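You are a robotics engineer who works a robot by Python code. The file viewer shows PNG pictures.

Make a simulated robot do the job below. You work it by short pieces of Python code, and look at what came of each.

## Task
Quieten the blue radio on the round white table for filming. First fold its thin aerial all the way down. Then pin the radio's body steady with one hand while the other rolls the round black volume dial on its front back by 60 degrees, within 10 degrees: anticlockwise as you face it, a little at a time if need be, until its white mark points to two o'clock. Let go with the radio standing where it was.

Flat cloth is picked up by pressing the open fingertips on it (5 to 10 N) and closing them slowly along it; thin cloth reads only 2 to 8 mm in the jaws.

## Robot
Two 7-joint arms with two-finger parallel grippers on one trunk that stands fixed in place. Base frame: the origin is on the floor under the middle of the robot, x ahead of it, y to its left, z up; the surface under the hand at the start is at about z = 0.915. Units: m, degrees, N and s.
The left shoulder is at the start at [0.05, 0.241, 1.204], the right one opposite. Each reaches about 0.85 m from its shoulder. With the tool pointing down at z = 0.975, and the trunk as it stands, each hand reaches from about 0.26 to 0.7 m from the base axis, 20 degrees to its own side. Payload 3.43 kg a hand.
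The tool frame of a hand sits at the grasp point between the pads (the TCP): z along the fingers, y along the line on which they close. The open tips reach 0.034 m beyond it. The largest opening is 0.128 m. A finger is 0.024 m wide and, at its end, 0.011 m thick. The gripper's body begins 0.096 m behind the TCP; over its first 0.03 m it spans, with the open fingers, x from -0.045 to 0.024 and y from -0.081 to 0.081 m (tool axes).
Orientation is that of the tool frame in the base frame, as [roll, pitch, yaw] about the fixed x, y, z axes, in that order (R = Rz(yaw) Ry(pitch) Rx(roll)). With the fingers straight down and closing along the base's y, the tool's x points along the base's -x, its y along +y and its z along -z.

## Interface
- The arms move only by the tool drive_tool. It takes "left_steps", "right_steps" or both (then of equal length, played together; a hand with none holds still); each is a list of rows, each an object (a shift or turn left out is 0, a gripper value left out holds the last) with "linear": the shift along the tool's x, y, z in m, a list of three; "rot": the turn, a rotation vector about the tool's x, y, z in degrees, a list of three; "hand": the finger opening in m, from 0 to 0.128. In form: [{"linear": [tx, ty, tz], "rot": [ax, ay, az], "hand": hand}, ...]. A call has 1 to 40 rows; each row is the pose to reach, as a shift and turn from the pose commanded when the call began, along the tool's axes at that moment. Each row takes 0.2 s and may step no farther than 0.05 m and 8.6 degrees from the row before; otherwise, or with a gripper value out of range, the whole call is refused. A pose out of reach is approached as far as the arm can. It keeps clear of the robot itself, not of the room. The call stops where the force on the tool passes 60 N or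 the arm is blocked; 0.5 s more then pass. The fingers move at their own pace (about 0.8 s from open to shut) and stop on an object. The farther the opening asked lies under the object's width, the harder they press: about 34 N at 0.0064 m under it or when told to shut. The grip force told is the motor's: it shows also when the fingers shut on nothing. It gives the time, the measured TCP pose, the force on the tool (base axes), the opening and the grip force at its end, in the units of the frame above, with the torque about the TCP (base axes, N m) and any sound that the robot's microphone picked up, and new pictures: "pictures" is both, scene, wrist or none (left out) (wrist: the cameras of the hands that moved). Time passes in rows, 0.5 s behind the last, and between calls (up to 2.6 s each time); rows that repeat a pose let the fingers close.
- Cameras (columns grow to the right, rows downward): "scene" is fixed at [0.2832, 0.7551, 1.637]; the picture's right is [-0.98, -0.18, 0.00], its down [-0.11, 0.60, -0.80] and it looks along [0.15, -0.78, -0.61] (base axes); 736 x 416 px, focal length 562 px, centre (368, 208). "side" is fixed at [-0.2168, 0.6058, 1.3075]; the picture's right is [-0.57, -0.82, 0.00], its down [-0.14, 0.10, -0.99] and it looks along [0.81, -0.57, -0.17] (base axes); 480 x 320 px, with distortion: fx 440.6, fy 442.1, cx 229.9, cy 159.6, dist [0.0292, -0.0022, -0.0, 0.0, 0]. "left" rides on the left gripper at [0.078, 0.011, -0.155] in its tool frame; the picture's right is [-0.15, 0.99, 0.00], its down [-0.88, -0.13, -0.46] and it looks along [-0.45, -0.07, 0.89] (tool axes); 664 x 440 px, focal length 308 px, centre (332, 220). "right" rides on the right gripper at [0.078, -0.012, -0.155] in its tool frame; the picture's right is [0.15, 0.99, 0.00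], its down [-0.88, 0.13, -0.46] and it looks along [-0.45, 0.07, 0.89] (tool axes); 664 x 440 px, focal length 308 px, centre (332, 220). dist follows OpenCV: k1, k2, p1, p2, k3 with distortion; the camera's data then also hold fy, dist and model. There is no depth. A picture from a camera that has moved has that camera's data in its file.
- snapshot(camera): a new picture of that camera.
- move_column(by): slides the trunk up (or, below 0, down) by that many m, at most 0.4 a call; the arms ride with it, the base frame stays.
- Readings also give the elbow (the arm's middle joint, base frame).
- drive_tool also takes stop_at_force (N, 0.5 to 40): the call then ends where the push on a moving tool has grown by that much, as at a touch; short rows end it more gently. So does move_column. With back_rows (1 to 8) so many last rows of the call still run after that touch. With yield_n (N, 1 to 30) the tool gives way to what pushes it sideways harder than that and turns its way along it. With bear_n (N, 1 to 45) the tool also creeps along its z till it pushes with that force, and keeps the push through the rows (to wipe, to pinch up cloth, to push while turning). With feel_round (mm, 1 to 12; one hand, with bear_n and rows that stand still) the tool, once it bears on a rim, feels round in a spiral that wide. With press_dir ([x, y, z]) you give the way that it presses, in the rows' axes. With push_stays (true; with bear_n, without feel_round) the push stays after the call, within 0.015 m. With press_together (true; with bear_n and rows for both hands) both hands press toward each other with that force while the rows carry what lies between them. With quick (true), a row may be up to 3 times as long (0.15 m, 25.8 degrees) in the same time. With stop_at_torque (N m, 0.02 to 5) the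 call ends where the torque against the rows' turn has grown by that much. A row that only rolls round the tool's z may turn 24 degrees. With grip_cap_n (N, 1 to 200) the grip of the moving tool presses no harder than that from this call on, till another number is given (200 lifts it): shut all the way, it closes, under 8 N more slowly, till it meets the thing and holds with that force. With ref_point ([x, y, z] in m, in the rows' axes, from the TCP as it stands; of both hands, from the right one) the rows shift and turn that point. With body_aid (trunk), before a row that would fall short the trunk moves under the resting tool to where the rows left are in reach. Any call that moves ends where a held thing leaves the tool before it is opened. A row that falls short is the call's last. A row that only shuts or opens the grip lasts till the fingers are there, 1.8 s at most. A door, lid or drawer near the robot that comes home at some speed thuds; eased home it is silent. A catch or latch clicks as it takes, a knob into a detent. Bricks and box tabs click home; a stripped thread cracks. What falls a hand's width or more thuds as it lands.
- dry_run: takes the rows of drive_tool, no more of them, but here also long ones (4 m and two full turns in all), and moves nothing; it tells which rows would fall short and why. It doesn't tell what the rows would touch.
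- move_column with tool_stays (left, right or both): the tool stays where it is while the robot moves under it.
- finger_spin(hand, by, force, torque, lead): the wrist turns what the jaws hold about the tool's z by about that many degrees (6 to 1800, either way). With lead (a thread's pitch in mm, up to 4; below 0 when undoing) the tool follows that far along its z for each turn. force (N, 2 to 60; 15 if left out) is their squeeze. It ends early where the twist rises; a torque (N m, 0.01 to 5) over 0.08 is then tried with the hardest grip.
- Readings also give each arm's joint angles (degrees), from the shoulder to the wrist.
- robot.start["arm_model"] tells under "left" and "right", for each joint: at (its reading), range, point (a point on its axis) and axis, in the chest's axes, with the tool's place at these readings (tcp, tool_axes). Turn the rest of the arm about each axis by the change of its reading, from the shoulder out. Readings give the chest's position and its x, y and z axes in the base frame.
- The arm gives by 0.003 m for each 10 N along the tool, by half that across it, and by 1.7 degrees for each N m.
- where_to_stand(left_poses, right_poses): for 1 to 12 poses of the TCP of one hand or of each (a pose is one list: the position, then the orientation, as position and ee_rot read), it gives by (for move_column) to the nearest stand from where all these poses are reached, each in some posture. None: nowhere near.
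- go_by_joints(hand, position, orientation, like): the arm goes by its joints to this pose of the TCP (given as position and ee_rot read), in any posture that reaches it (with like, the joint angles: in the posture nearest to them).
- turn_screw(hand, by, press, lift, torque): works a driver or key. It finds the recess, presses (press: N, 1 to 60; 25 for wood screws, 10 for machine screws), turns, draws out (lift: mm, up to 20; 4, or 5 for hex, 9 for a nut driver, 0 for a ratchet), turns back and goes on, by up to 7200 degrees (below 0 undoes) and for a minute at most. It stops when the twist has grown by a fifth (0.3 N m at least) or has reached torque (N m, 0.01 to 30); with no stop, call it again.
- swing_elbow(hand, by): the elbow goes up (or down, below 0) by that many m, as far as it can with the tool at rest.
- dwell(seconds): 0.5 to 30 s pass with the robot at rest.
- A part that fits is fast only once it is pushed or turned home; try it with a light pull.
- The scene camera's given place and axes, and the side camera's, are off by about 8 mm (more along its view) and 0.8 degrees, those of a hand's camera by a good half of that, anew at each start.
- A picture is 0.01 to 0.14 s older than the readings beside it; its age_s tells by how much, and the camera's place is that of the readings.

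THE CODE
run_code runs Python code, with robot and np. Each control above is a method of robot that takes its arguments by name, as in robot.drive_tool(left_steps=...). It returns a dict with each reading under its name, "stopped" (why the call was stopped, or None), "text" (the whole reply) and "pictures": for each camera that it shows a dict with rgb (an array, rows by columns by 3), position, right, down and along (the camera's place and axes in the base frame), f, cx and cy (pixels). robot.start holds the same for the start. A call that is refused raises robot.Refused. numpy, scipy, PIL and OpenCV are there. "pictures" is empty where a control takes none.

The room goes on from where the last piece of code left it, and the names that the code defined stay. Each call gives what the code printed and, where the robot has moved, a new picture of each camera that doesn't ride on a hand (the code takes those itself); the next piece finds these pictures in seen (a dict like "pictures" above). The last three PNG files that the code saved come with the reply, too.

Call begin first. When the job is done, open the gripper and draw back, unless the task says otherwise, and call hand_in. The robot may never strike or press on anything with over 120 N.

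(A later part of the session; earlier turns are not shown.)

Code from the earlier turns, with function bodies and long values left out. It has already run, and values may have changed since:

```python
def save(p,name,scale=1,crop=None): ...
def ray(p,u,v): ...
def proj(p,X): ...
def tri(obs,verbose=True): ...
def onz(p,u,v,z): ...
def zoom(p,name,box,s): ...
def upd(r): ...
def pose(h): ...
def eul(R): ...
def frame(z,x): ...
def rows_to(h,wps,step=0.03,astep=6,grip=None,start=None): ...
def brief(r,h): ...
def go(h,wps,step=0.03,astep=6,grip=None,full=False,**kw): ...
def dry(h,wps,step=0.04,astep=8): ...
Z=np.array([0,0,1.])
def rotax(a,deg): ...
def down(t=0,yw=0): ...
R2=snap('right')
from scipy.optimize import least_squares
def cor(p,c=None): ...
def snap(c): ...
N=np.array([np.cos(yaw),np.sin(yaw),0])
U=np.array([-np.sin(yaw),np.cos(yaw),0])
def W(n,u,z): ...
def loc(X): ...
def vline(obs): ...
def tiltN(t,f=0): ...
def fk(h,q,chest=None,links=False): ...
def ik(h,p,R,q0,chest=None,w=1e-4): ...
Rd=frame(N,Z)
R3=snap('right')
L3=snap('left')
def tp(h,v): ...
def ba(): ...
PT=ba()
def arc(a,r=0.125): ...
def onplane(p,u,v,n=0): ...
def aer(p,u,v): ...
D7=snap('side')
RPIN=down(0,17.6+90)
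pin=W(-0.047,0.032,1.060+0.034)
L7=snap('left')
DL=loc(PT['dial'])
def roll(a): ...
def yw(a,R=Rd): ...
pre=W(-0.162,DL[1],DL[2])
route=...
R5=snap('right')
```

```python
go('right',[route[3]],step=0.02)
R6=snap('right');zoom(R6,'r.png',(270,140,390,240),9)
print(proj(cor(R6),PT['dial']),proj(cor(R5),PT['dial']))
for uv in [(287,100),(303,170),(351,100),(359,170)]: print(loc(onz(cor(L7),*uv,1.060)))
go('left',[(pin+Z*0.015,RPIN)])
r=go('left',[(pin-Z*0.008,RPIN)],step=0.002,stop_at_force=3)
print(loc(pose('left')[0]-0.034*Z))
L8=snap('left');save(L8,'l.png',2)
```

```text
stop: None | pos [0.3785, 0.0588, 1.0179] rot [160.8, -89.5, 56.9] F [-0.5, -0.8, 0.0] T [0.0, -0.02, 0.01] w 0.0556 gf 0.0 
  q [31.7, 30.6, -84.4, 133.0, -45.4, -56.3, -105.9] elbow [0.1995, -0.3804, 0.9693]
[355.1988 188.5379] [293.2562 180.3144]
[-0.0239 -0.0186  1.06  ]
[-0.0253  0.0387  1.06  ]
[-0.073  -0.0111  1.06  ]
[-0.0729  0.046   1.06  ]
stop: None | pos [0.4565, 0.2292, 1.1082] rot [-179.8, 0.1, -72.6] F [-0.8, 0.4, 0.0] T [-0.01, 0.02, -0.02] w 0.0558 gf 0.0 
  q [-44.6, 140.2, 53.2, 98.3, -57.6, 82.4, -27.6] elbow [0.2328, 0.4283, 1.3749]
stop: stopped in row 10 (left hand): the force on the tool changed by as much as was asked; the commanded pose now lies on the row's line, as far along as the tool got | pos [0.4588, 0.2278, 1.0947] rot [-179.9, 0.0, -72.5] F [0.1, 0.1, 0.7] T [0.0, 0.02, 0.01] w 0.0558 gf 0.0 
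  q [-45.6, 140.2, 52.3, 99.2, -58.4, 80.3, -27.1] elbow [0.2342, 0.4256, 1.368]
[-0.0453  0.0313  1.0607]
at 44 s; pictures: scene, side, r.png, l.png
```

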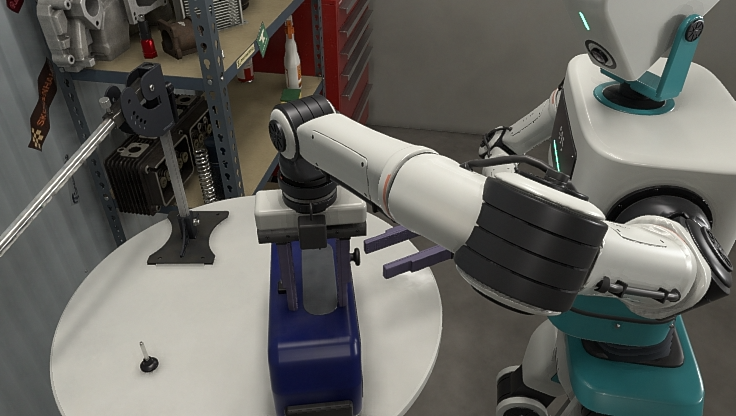

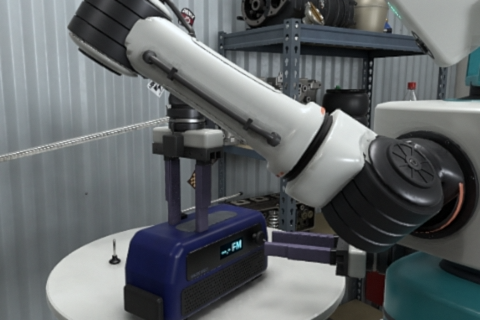

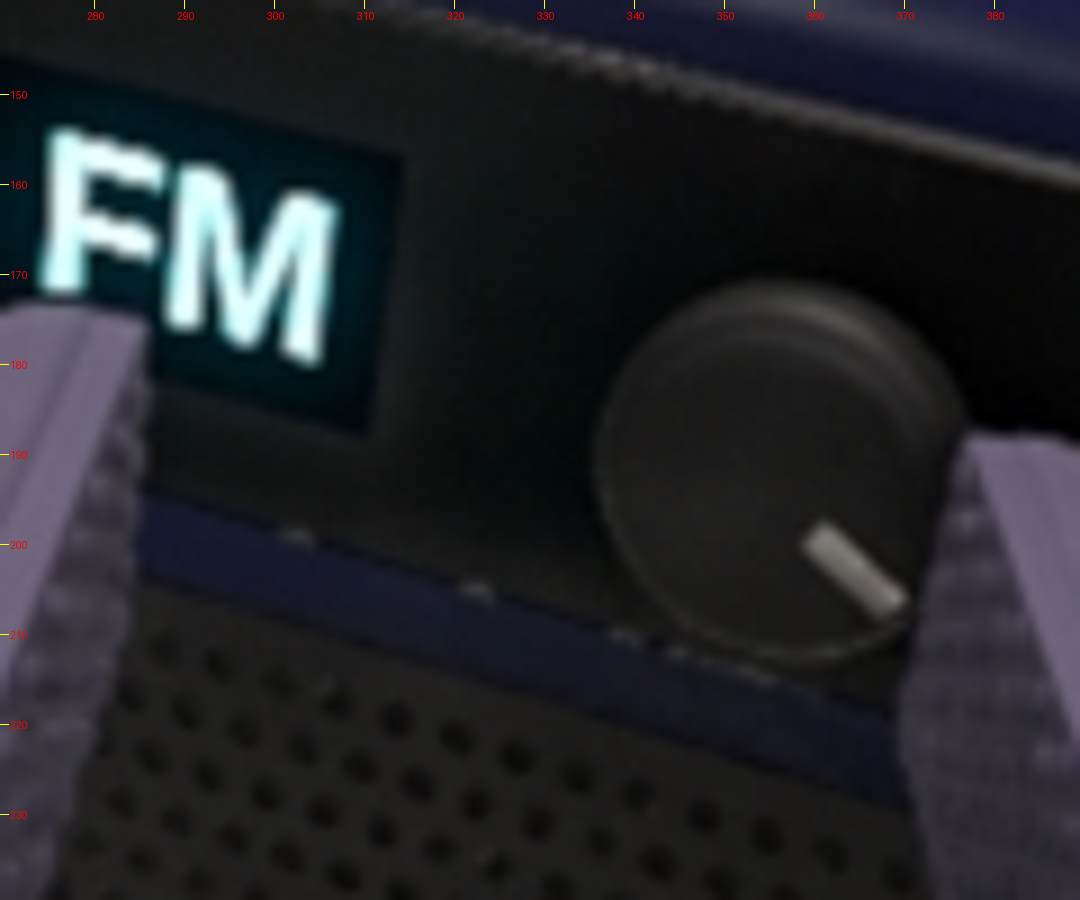

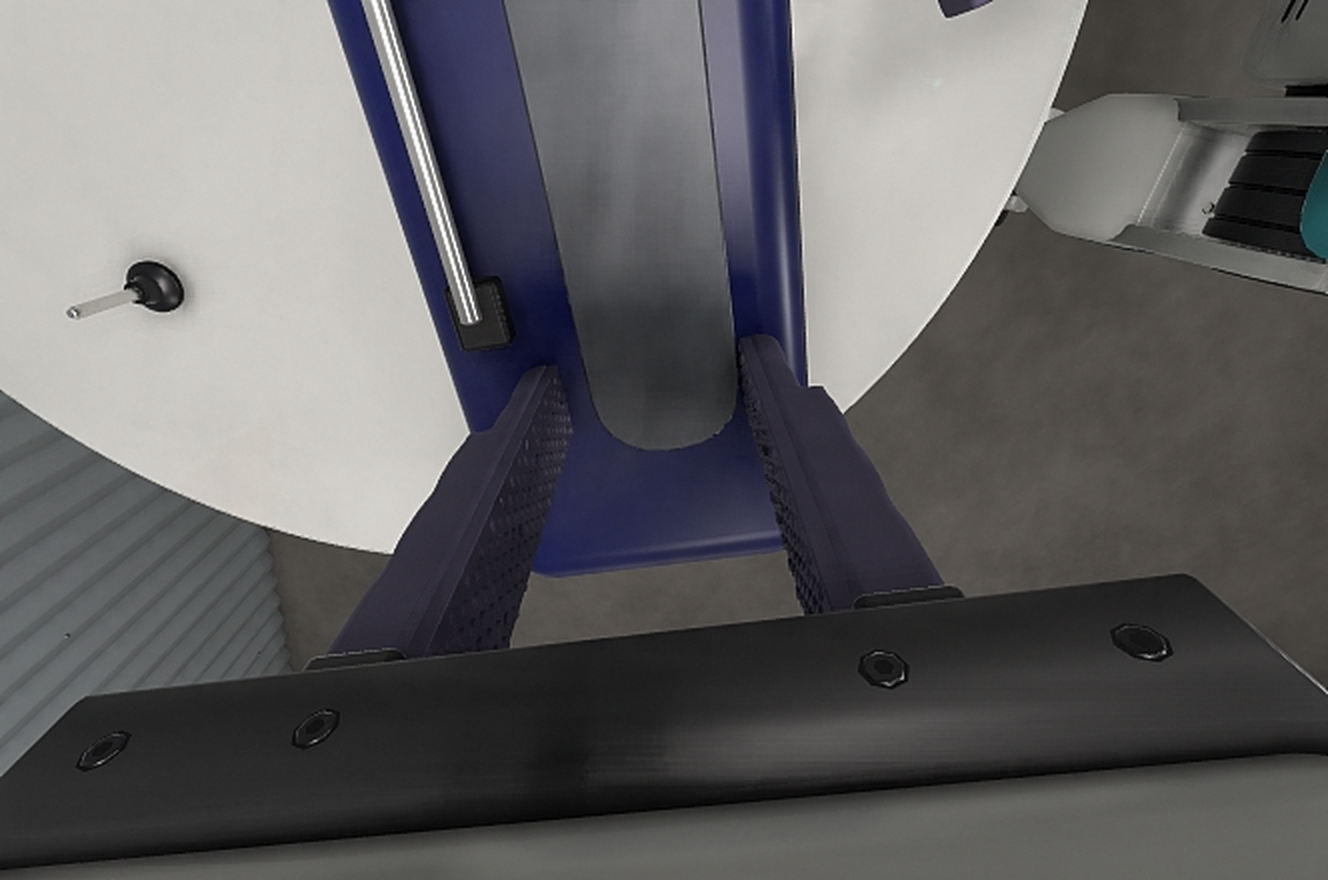

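```python
r=upd(robot.drive_tool(left_steps=[{}]*8,bear_n=15,push_stays=True));print(r['text'])
def mark(p,box,n=-0.119,th=None):
    g=p['rgb'].astype(float).min(axis=2)[box[1]:box[3],box[0]:box[2]]
    th=(g.max()+np.median(g))/2 if th is None else th
    vv,uu=np.nonzero(g>th);w=g[vv,uu]-th*0.6
    X=np.array([onplane(p,u+box[0],v+box[1],n) for u,v in zip(uu,vv)])[:,1:]
    c=(X*w[:,None]).sum(0)/w.sum();C=np.cov((X-c).T,aweights=w);e=np.linalg.eigh(C)[1][:,-1]
    if e[0]>0:e=-e
    px=np.array([(uu*w).sum(),(vv*w).sum()])/w.sum()+box[:2]
    return c,np.degrees(np.arctan2(-e[0],e[1])),px
m6=mark(R6,(356,195,371,210));m5=mark(R5,(291,186,306,199));print(m6,m5)
m2=mark(R2,(408,76,420,86));m3=mark(R3,(449,182,459,191));print(m2,m3)
M=tri([(cor(R6),*m6[2]),(cor(R5),*m5[2]),(cor(R2),*m2[2]),(cor(R3),*m3[2]),(cor(D7),264,239.7)]);print(loc(M))
rim=[(335.5,191),(338,181),(343,175),(356,171),(368,175),(376,184),(358,213),(348,210),(339,202),(367,211)]
for n in (-0.112,-0.115,-0.118):
    X=np.array([onplane(R6,u,v,n) for u,v in rim])[:,1:];s=least_squares(lambda x:np.linalg.norm(X-x[:2],axis=1)-x[2],[-.105,1.017,.016]);print(n,s.x,s.fun)
print([onplane(R6,u,v,-0.1) for u,v in [(314,157),(310.5,187.5)]])
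for uv in [(265,28),(291,26),(278,21.5),(278,33),(280,40)]: print(loc(onz(cor(L3),*uv,1.0167)))
```

```text
clock: 45.3
left_position: [0.4587, 0.2278, 1.0946]
left_ee_rot: [-179.9, 0.0, -72.5]
left_wrist_force: [0.0, 2.4, 16.7]
left_mean force: [0.05, 2.44, 13.85]
left_still pressing with: 15
left_torque: [0.0, 0.26, -0.04]
left_gripper_width: 0.0558
left_finger_force: 0.0
left_joint angles: [-45.7, 140.3, 52.2, 99.0, -58.4, 80.2, -27.3]
left_elbow: [0.2342, 0.4256, 1.368]
right_position: [0.3781, 0.0587, 1.0183]
right_ee_rot: [153.5, -89.6, 64.6]
right_wrist_force: [-0.8, 0.0, -0.2]
right_mean force: [0.14, 0.07, 0.21]
right_torque: [-0.04, 0.03, -0.02]
right_gripper_width: 0.0556
right_finger_force: 0.0
right_joint angles: [31.5, 30.8, -84.5, 132.6, -45.8, -55.8, -105.4]
right_elbow: [0.1945, -0.3855, 0.9704]
left joints allow a turn about the tool's z of: [150.0, -200.0]
trunk travel left (down, up): [-0.377, 0.024]
chest position: [-0.0002, 0.0002, 1.2062]
chest axes: [[1.0, 0.0, 0.0011], [0.0, 1.0, 0.0002], [-0.0011, -0.0002, 1.0]]
(array([-0.1142,  1.0107]), np.float64(117.95239934087705), array([364.2638, 202.502 ])) (array([-0.1126,  1.0107]), np.float64(117.2069555675342), array([298.2617, 192.3696]))
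(array([-0.1137,  1.0149]), np.float64(143.7912153037124), array([413.9102,  80.8379])) (array([-0.1112,  1.0116]), np.float64(119.85377159084953), array([453.9786, 186.2054]))
[0.4327 0.0685 1.0112] res [[-1.8, -1.6], [0.4, -0.9], [0.2, -0.7], [-1.1, -0.4], [0.2, 0.2]]
[-0.1184 -0.1126  1.0112]
-0.112 [-0.1058  1.0135  0.0158] [ 0.0001 -0.0001 -0.0001 -0.0001  0.      0.0001  0.0001 -0.0001  0.0001
 -0.0001]
-0.115 [-0.1064  1.0147  0.0156] [ 0.0001 -0.0001 -0.0001 -0.0001  0.      0.0001  0.0001 -0.0001  0.0001
 -0.0001]
-0.118 [-0.1071  1.0159  0.0154] [ 0.0001 -0.0001 -0.0001 -0.0001  0.      0.0001  0.0001 -0.0001  0.0001
 -0.0001]
[array([-0.1   , -0.0653,  1.0274]), array([-0.1   , -0.0656,  1.0022])]
[-0.116  -0.1227  1.0167]
[-0.1118 -0.0873  1.0167]
[-0.1189 -0.1032  1.0167]
[-0.1083 -0.1062  1.0167]
[-0.1012 -0.1054  1.0167]
at 45 s; pictures: scene, side
```

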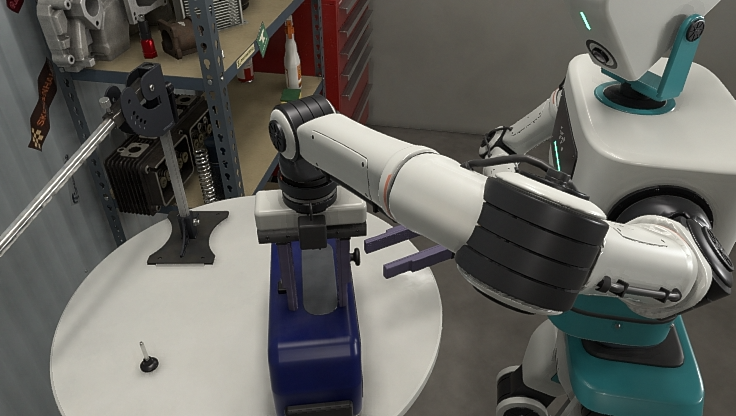

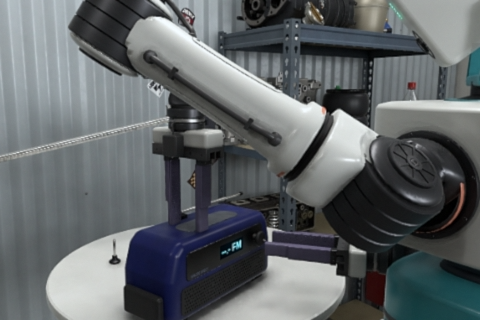

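```python
DU,DZ=-0.1057,1.015
def tipw(n,R): return (W(n,DU,DZ)-0.034*R[:,2],R)
wp=[tipw(-0.128,yw(18)),tipw(-0.118,yw(10)),tipw(-0.113,Rd)]
d=dry('right',wp+[tipw(-0.113,roll(30)),tipw(-0.106,roll(30)),tipw(-0.106,roll(-35))])
if 'every row' in d['text']:
    r=go('right',wp,step=0.008,astep=3,stop_at_force=4);brief(r,'left')
    p,R=pose('right');print(loc(p+0.034*R[:,2]),R[:,2]@U,R[2,2])
    R7=snap('right');save(R7,'r.png',2)
```

```text
every row is in reach
stop: None | pos [0.4044, 0.0677, 1.0135] rot [-54.0, -89.8, -108.2] F [-0.2, 0.5, 0.4] T [-0.01, -0.03, -0.01] w 0.0556 gf 0.1 
  q [24.9, 13.4, -82.5, 121.7, -56.5, -75.1, -110.0] elbow [0.1799, -0.2934, 0.9287]
stop: None | pos [0.4587, 0.2278, 1.0946] rot [-179.9, 0.0, -72.5] F [0.5, 2.3, 15.4] T [0.02, 0.27, -0.05] w 0.0558 gf 0.0 
  q [-45.7, 140.3, 52.2, 98.9, -58.3, 80.2, -27.3] elbow [0.2342, 0.4256, 1.368]
[-0.1116 -0.1047  1.0136] 0.0034877470046889014 0.0020517534227623858
at 49 s; pictures: scene, side, r.png
```

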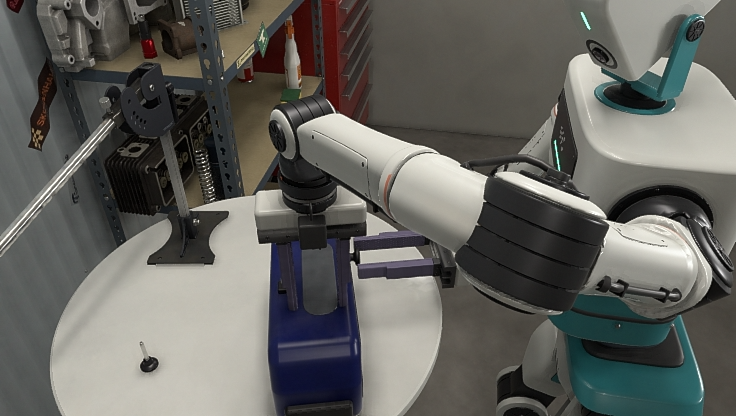

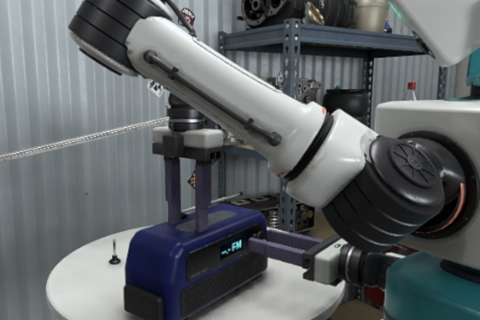

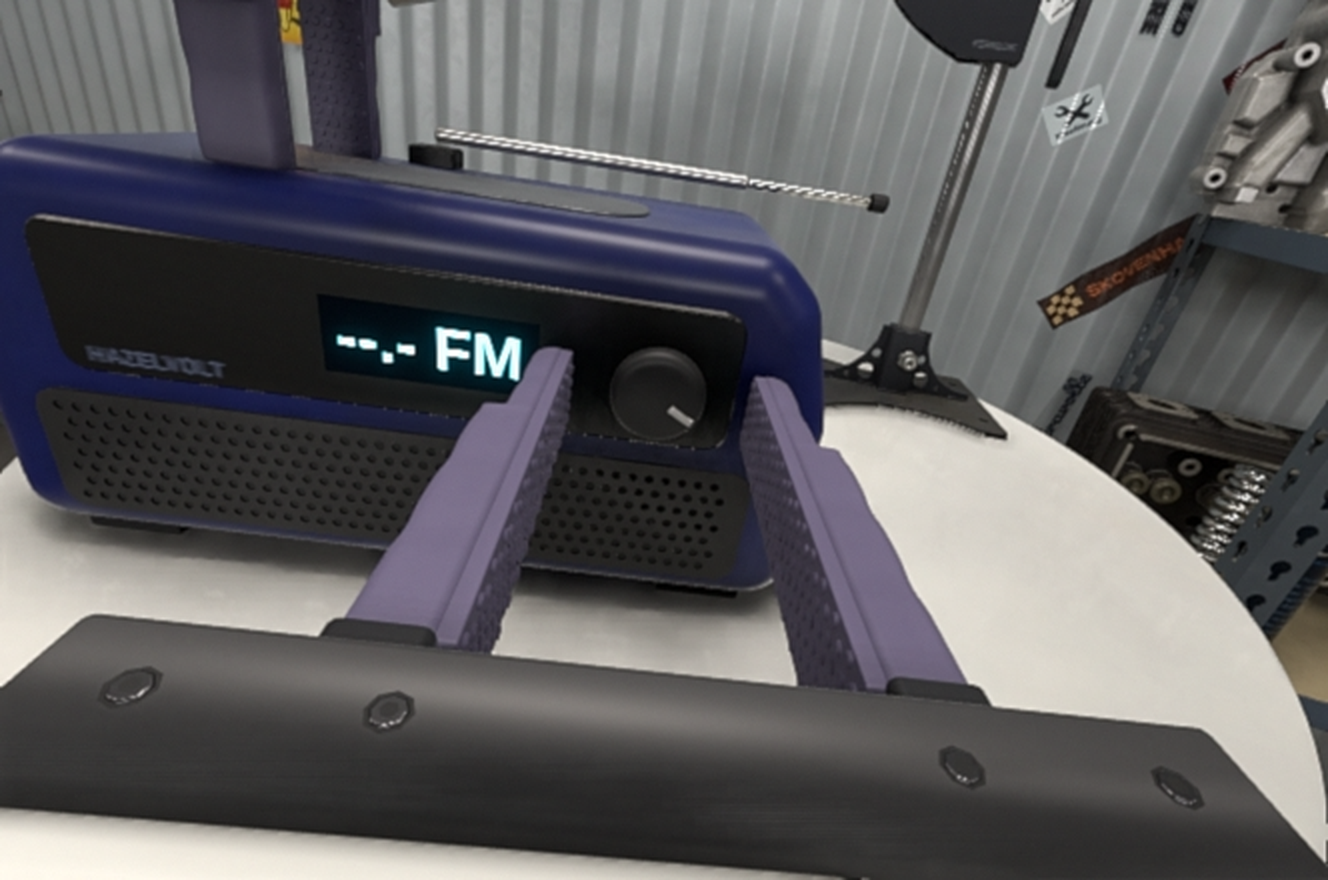

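```python
zoom(R7,'a.png',(280,160,390,240),9)
print(mark(R7,(332,200,349,216)))
r=go('right',[tipw(-0.110,roll(30))],astep=5,stop_at_force=4);brief(r,'left')
p,R=pose('right');print(loc(p+0.034*R[:,2]),R[:,2]@U,R[2,2])
R8=snap('right');zoom(R8,'b.png',(280,160,390,240),9)
zoom(snap('side'),'c.png',(220,200,400,320),6)
```

```text
(array([-0.1131,  1.0104]), np.float64(118.4074717526514), array([339.8058, 207.711 ]))
stop: None | pos [0.4049, 0.0673, 1.0149] rot [-89.9, -60.3, -72.7] F [-0.2, 0.0, 0.2] T [0.01, -0.02, -0.03] w 0.0556 gf 0.2 
  q [19.3, 12.0, -77.7, 121.6, -58.4, -70.7, -84.0] elbow [0.1554, -0.2877, 0.9158]
stop: None | pos [0.4587, 0.2278, 1.0946] rot [-179.9, 0.0, -72.5] F [-0.6, 3.1, 15.3] T [0.02, 0.25, -0.02] w 0.0558 gf 0.0 
  q [-45.7, 140.3, 52.2, 98.9, -58.3, 80.3, -27.3] elbow [0.2342, 0.4256, 1.368]
[-0.1112 -0.1055  1.0149] -0.0037199294165308205 0.0008647380681454236
at 51 s; pictures: scene, side, a.png, b.png, c.png
```

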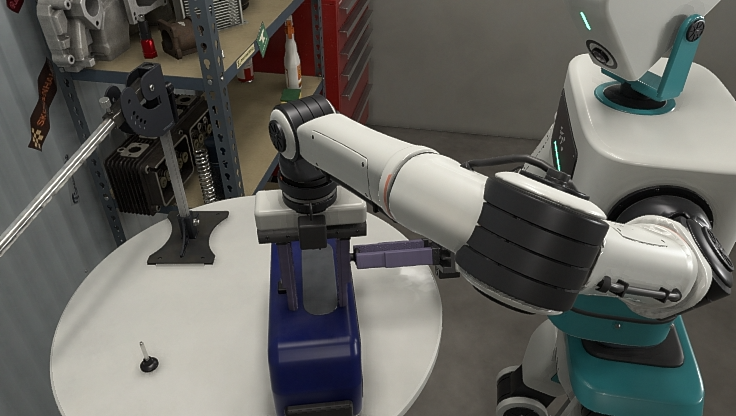

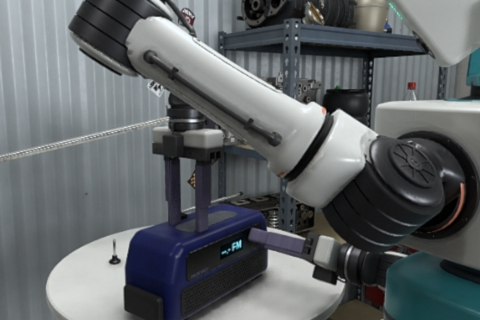

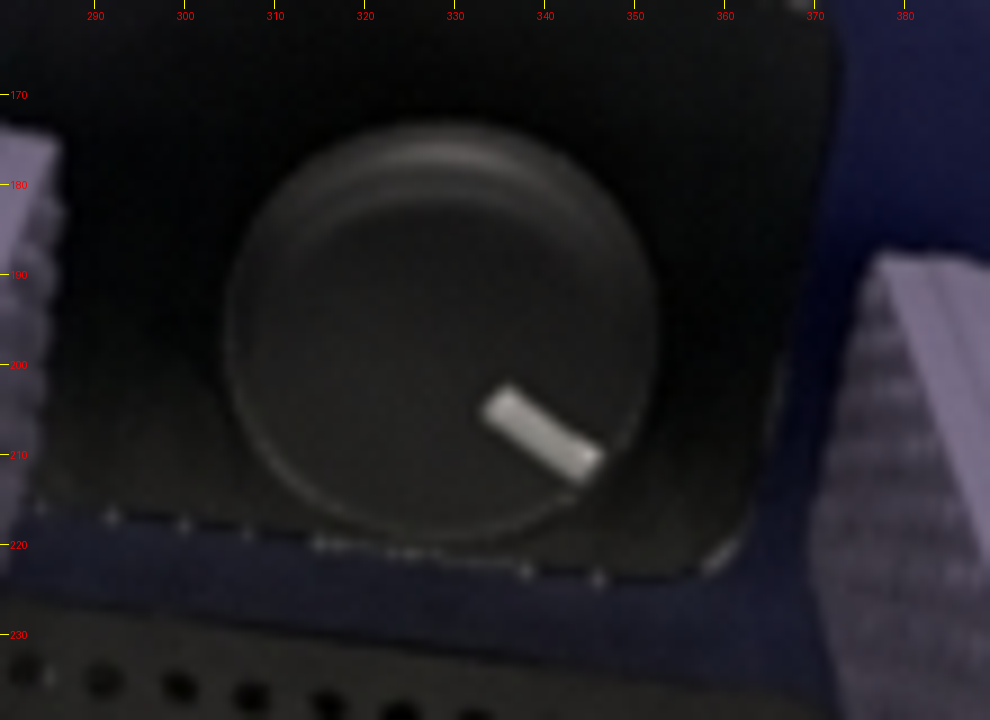

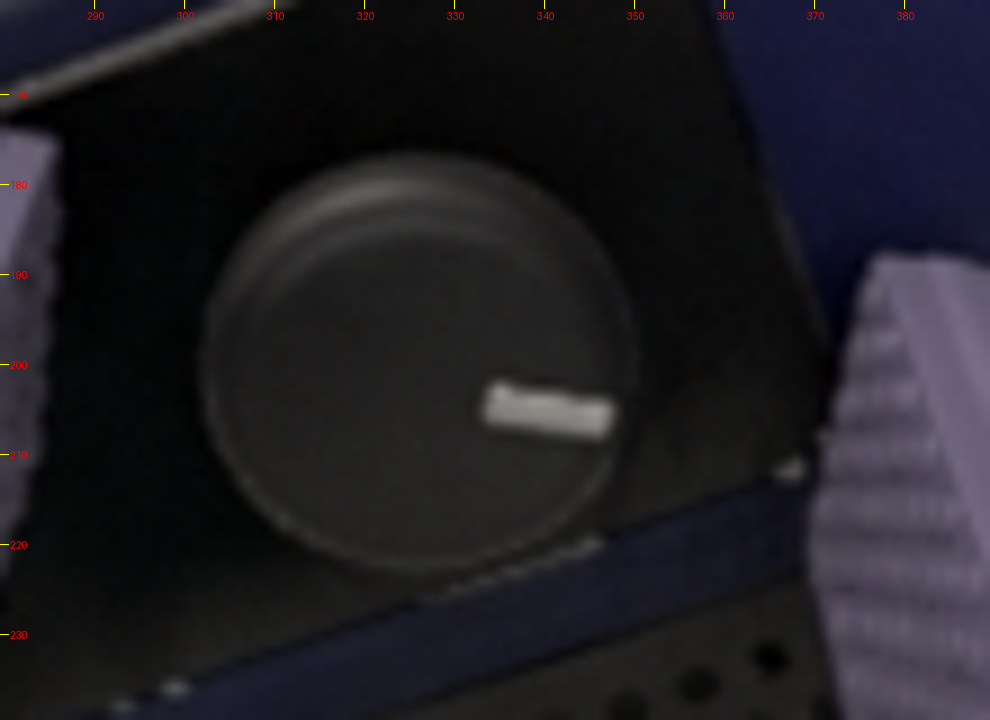

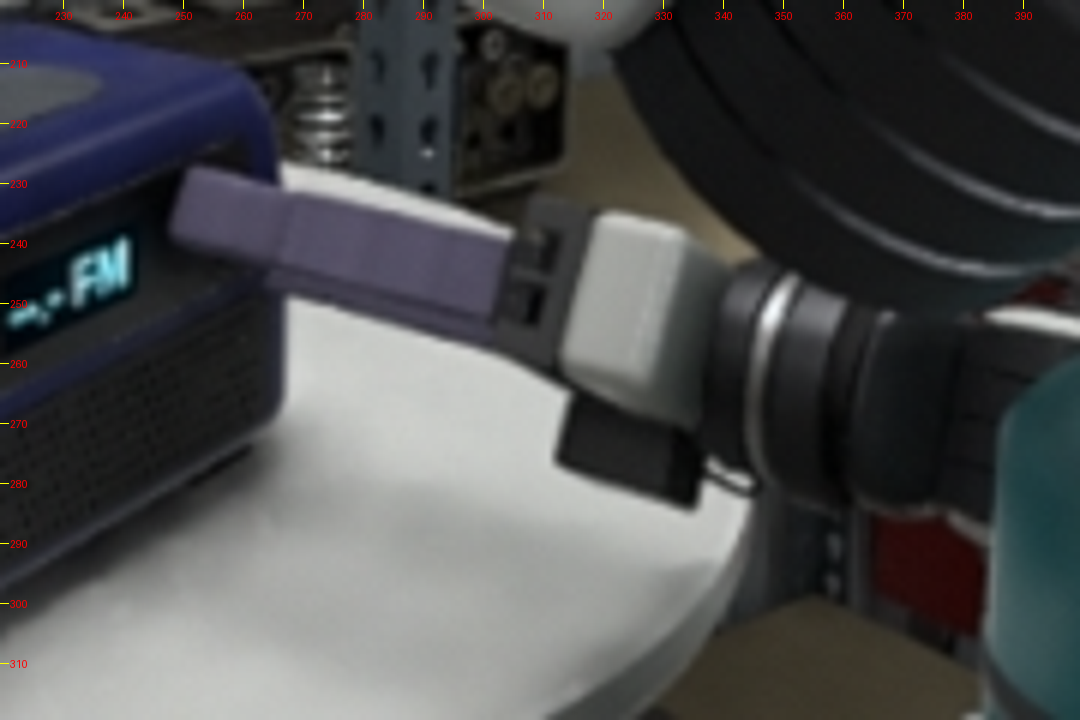

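```python
def rimfit(p,rim,n=-0.114):
    X=np.array([onplane(p,u,v,n) for u,v in rim])[:,1:];s=least_squares(lambda x:np.linalg.norm(X-x[:2],axis=1)-x[2],[-.105,1.017,.016]);return s.x
print(rimfit(R7,[(304.3,196),(328,172.7),(352.7,195),(327,220),(311,179.5),(345,179),(311,213.5),(345,213)]))
print(rimfit(R8,[(301.7,200),(326,176.3),(350.3,199),(326,223.2),(308.5,183),(343,182.5),(309,217),(343,216.5)]))
print(mark(R8,(330,198,351,212)))
DU,DZ=-0.1057,1.0145
r=go('right',[tipw(-0.1055,roll(30))],step=0.002,stop_at_force=3,grip=0.044)
p,R=pose('right');print(loc(p+0.034*R[:,2]))
r=upd(robot.drive_tool(right_steps=[{'hand':0.0}]*6,grip_cap_n=15));brief(r,'right');brief(r,'left')
R9=snap('right');zoom(R9,'b.png',(270,150,390,250),9)
```

```text
[-0.1051  1.0143  0.0159]
[-0.1052  1.0144  0.0159]
(array([-0.1132,  1.0103]), np.float64(120.63856642150327), array([340.2285, 205.1711]))
stop: None | pos [0.4099, 0.0683, 1.0152] rot [-90.4, -59.7, -72.3] F [0.6, 0.3, -0.9] T [-0.02, 0.0, -0.02] w 0.0433 gf 0.0 
  q [19.7, 11.7, -77.0, 121.2, -57.3, -70.3, -83.9] elbow [0.1589, -0.2877, 0.918]
[-0.1062 -0.106   1.0151]
stop: None | pos [0.412, 0.069, 1.0157] rot [-89.7, -59.9, -72.5] F [-0.2, 3.4, 2.4] T [0.0, -0.03, 0.11] w 0.0295 gf 12.9 
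  q [19.9, 11.8, -77.0, 121.1, -57.5, -69.9, -83.8] elbow [0.1586, -0.2844, 0.919]
stop: None | pos [0.4587, 0.2277, 1.0946] rot [-179.9, 0.0, -72.5] F [0.1, 0.6, 15.5] T [0.02, 0.3, -0.02] w 0.0558 gf 0.0 
  q [-45.7, 140.4, 52.2, 98.9, -58.3, 80.2, -27.3] elbow [0.2389, 0.4288, 1.3723]
at 54 s; pictures: scene, side, b.png
```

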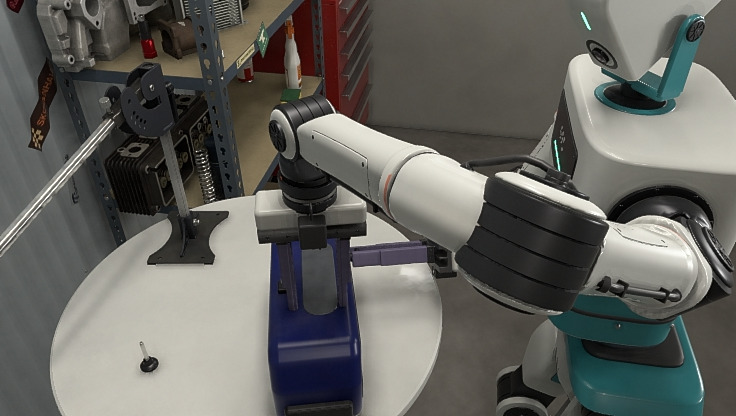

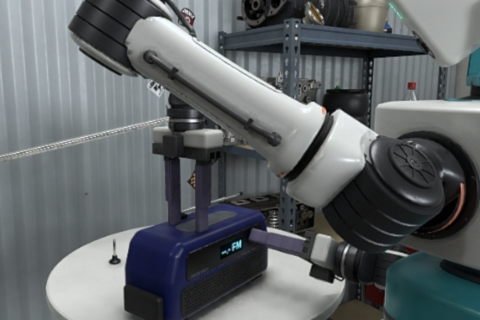

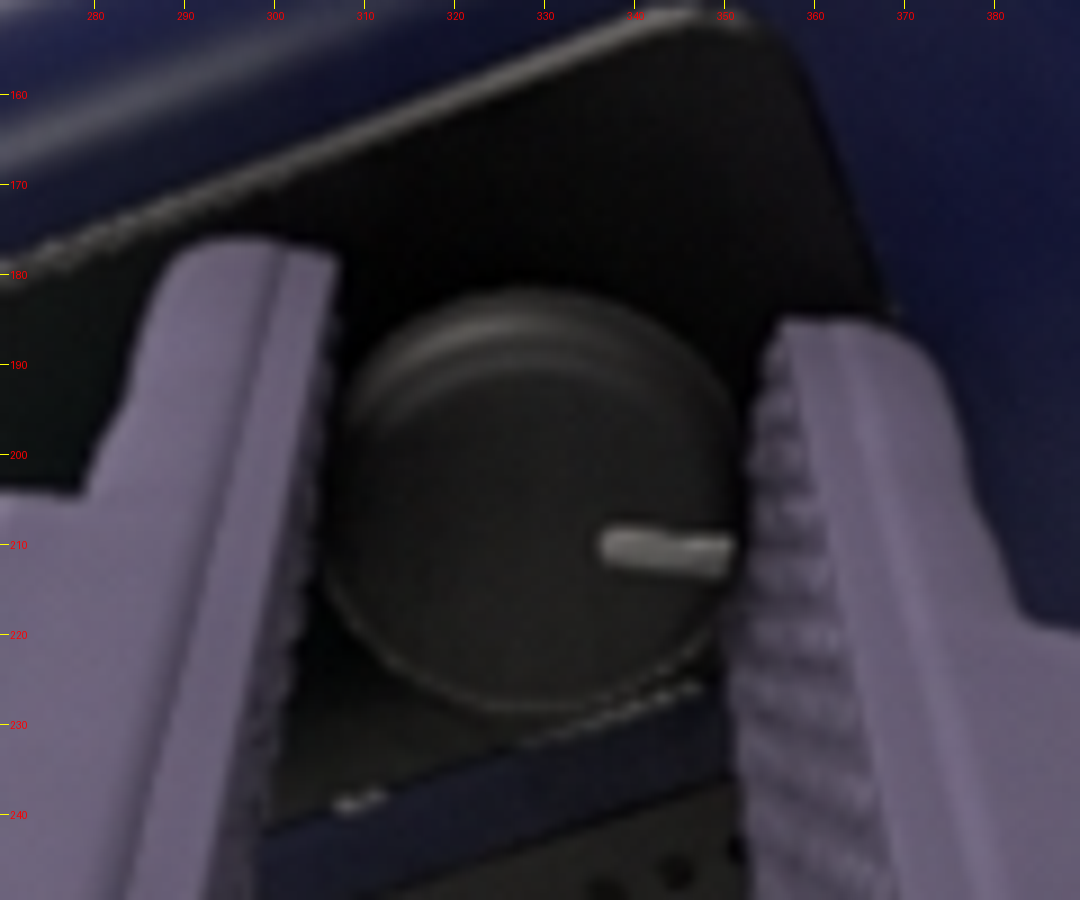

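```python
rows=[{'linear':[0,-0.0006,0],'rot':[0,0,0]}]+[{'linear':[0,-0.0006,0],'rot':[0,0,-3*i]} for i in range(1,11)]
r=upd(robot.drive_tool(right_steps=rows,stop_at_torque=0.4));brief(r,'right');brief(r,'left')
print([l for l in r['text'].split('\n') if 'sound' in l.lower()])
R10=snap('right');save(R10,'r.png',2);zoom(R10,'b.png',(270,150,390,250),9)
print(mark(R10,(332,200,351,218)))
def rollang():
    R=pose('right')[1];return np.degrees(np.arctan2(-R[:,0]@U,R[2,0]))
print(rollang())
```

```text
stop: None | pos [0.412, 0.0692, 1.0159] rot [-96.0, -89.8, -66.3] F [-0.2, 2.9, 0.9] T [0.04, -0.05, -0.03] w 0.0295 gf 13.1 
  q [25.7, 12.8, -81.6, 121.2, -55.1, -74.8, -110.5] elbow [0.1876, -0.289, 0.9315]
stop: None | pos [0.4587, 0.2277, 1.0946] rot [-179.9, 0.0, -72.5] F [0.0, 1.9, 15.6] T [-0.01, 0.27, -0.01] w 0.0558 gf 0.2 
  q [-45.7, 140.4, 52.2, 98.9, -58.3, 80.2, -27.3] elbow [0.2389, 0.4288, 1.3723]
[]
(array([-0.1152,  1.0164]), np.float64(85.82717333686253), array([343.5185, 210.076 ]))
0.19886759794737288
at 57 s; pictures: scene, side, r.png, b.png
```

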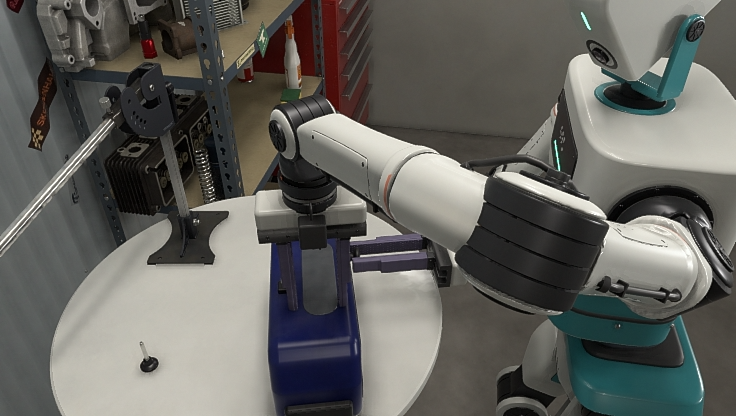

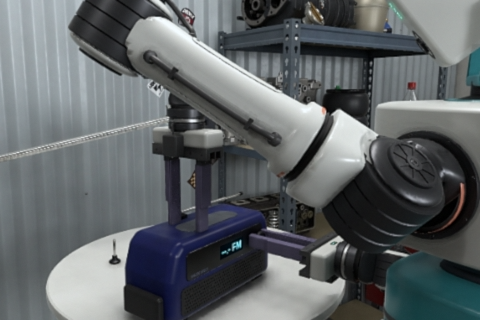

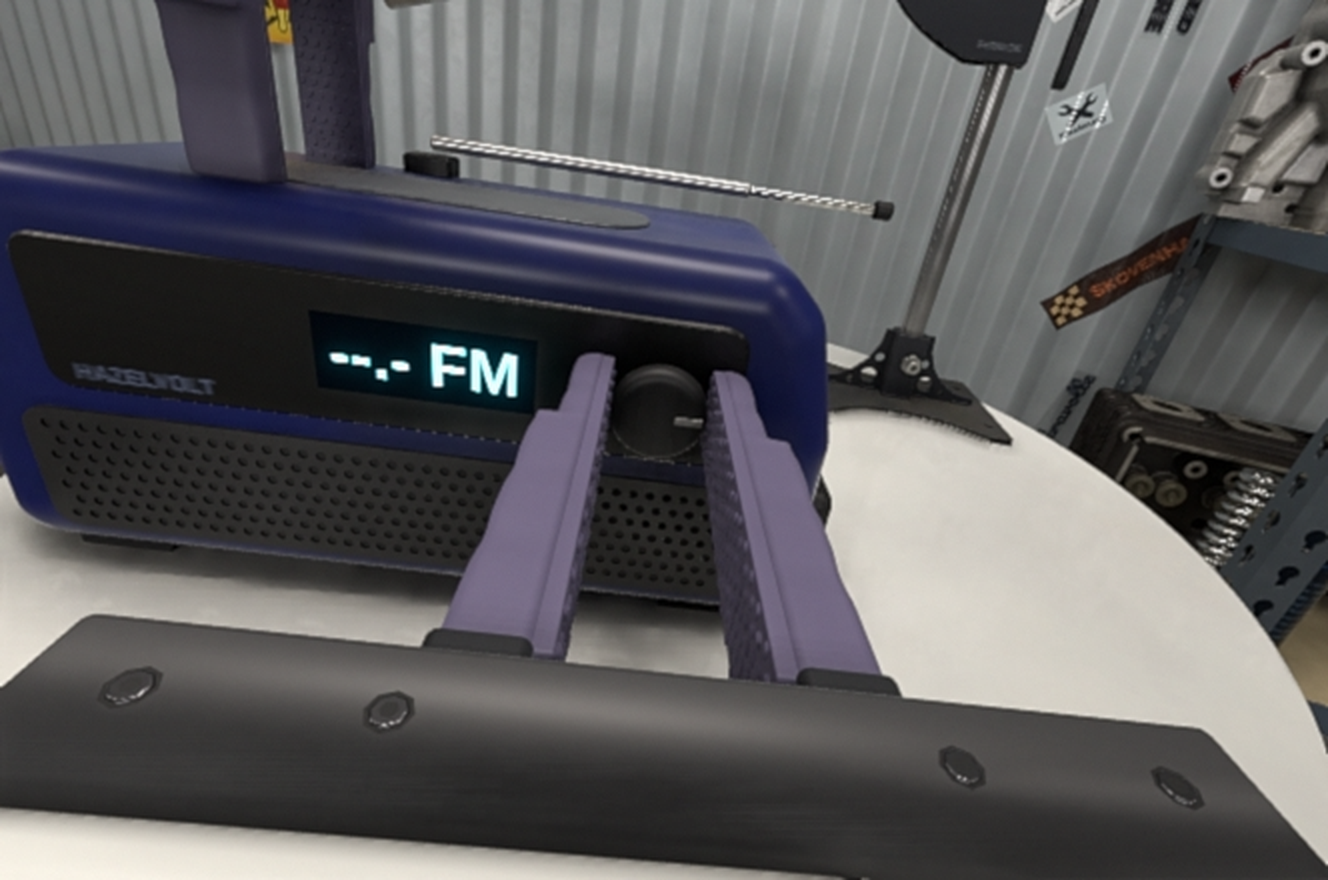

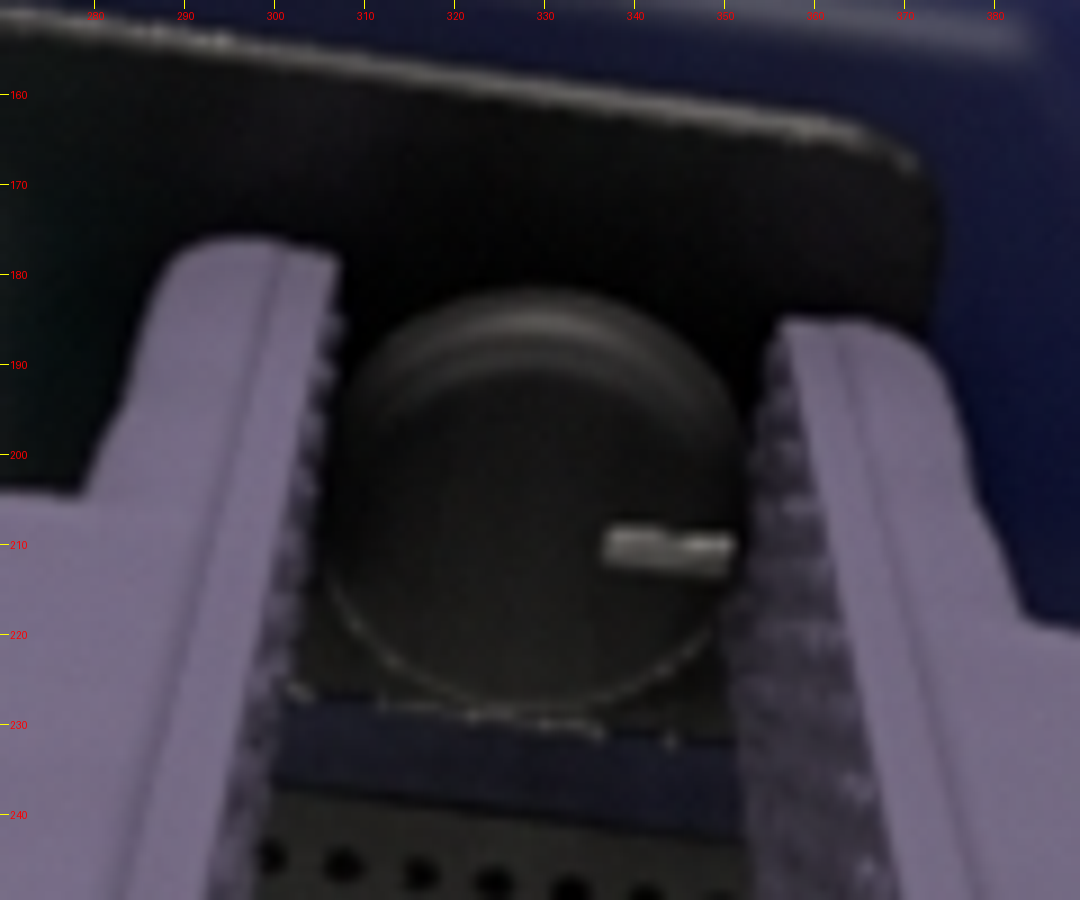

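```python
rows=[{'linear':[0,-0.0003,0],'rot':[0,0,-2.9*i]} for i in range(1,11)]
r=upd(robot.drive_tool(right_steps=rows,stop_at_torque=0.4));brief(r,'right');brief(r,'left')
R11=snap('right');zoom(R11,'b.png',(270,150,390,250),9)
print(mark(R11,(332,200,351,218)),rollang())
```

```text
stop: None | pos [0.4119, 0.0694, 1.0158] rot [90.1, -61.4, 107.6] F [-0.4, 3.6, 1.2] T [0.02, 0.05, 0.25] w 0.0295 gf 13.5 
  q [32.2, 13.4, -87.0, 121.2, -52.5, -80.1, -135.3] elbow [0.2133, -0.2925, 0.948]
stop: None | pos [0.4587, 0.2277, 1.0946] rot [-179.9, 0.0, -72.5] F [0.4, 2.2, 15.3] T [0.04, 0.29, -0.01] w 0.0558 gf 0.0 
  q [-45.7, 140.4, 52.2, 98.9, -58.3, 80.2, -27.3] elbow [0.2389, 0.4288, 1.3723]
(array([-0.114 ,  1.0195]), np.float64(63.89570397566486), array([341.9777, 210.2479])) -28.600000000000012
at 59 s; pictures: scene, side, b.png
```

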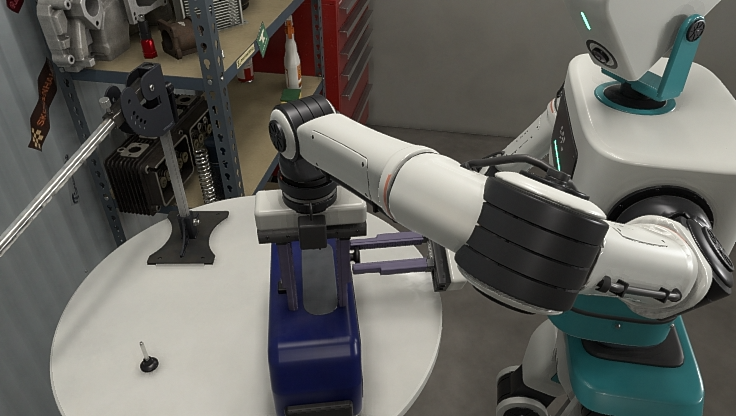

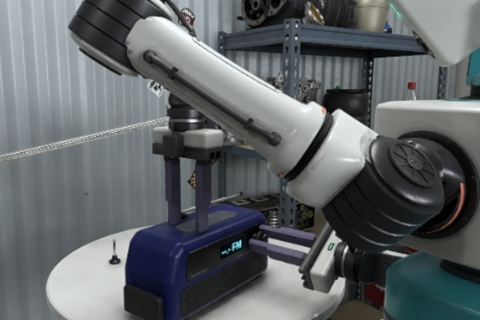

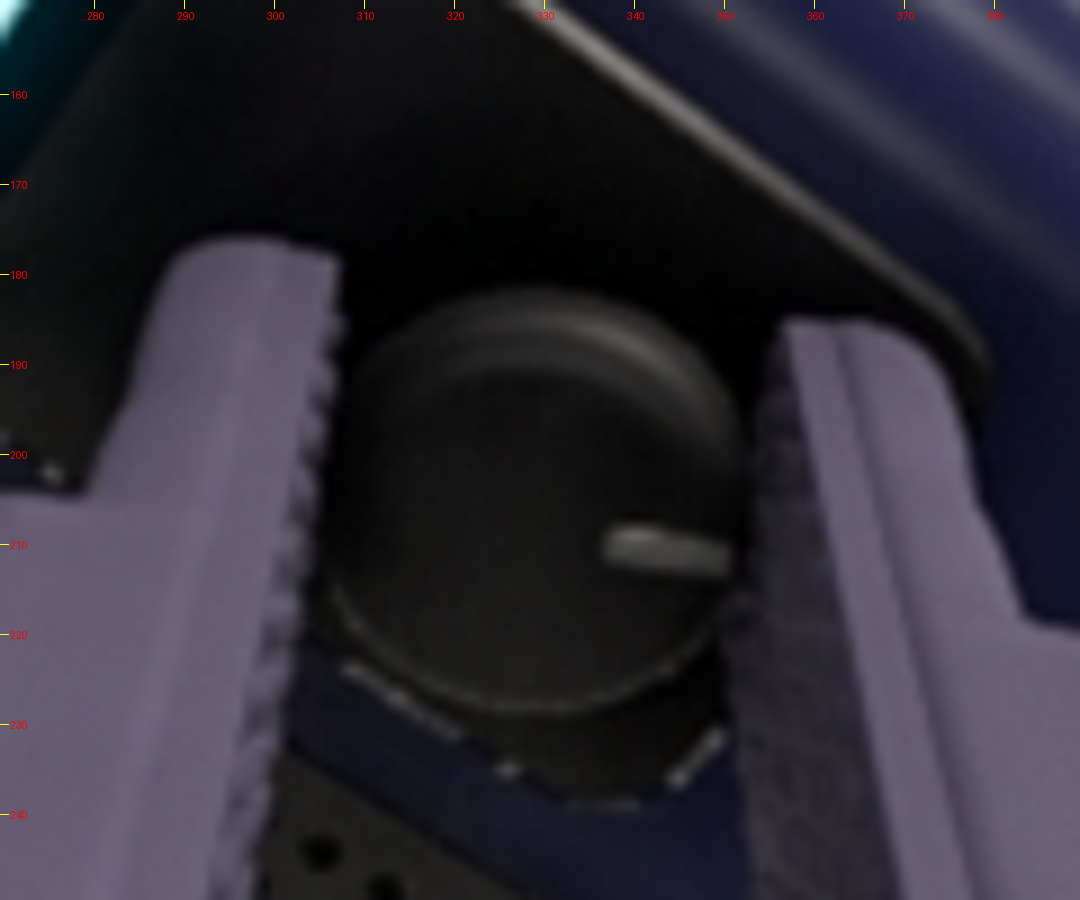

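```python
r=upd(robot.drive_tool(right_steps=[{'hand':0.056}]*5,grip_cap_n=200));brief(r,'right')
r=go('right',[tipw(-0.111,roll(-28)),tipw(-0.1125,Rd)],astep=5,stop_at_force=4);brief(r,'left')
R12=snap('right');zoom(R12,'b.png',(280,160,390,240),9);save(R12,'r.png',2)
print(mark(R12,(331,184,350,203)),rollang())
```

```text
stop: None | pos [0.4122, 0.0693, 1.016] rot [89.7, -61.2, 108.1] F [0.2, 0.5, -0.4] T [0.01, -0.01, 0.01] w 0.0556 gf 0.0 
  q [32.3, 13.5, -87.1, 121.1, -52.6, -80.0, -135.2] elbow [0.2148, -0.293, 0.9488]
stop: None | pos [0.4026, 0.0654, 1.0128] rot [158.6, -89.7, 38.8] F [-0.3, 0.1, 0.7] T [-0.01, -0.01, 0.0] w 0.0556 gf 0.0 
  q [25.0, 13.3, -82.6, 122.2, -56.1, -76.0, -110.9] elbow [0.1847, -0.2916, 0.9295]
stop: None | pos [0.4587, 0.2277, 1.0946] rot [-179.9, 0.0, -72.5] F [-0.1, 2.9, 15.9] T [-0.01, 0.28, -0.02] w 0.0558 gf 0.0 
  q [-45.7, 140.3, 52.2, 99.0, -58.3, 80.2, -27.3] elbow [0.2389, 0.4288, 1.3723]
(array([-0.1137,  1.0195]), np.float64(61.005174434472316), array([340.478 , 193.3412])) -0.10848823279695811
at 63 s; pictures: scene, side, b.png, r.png
```

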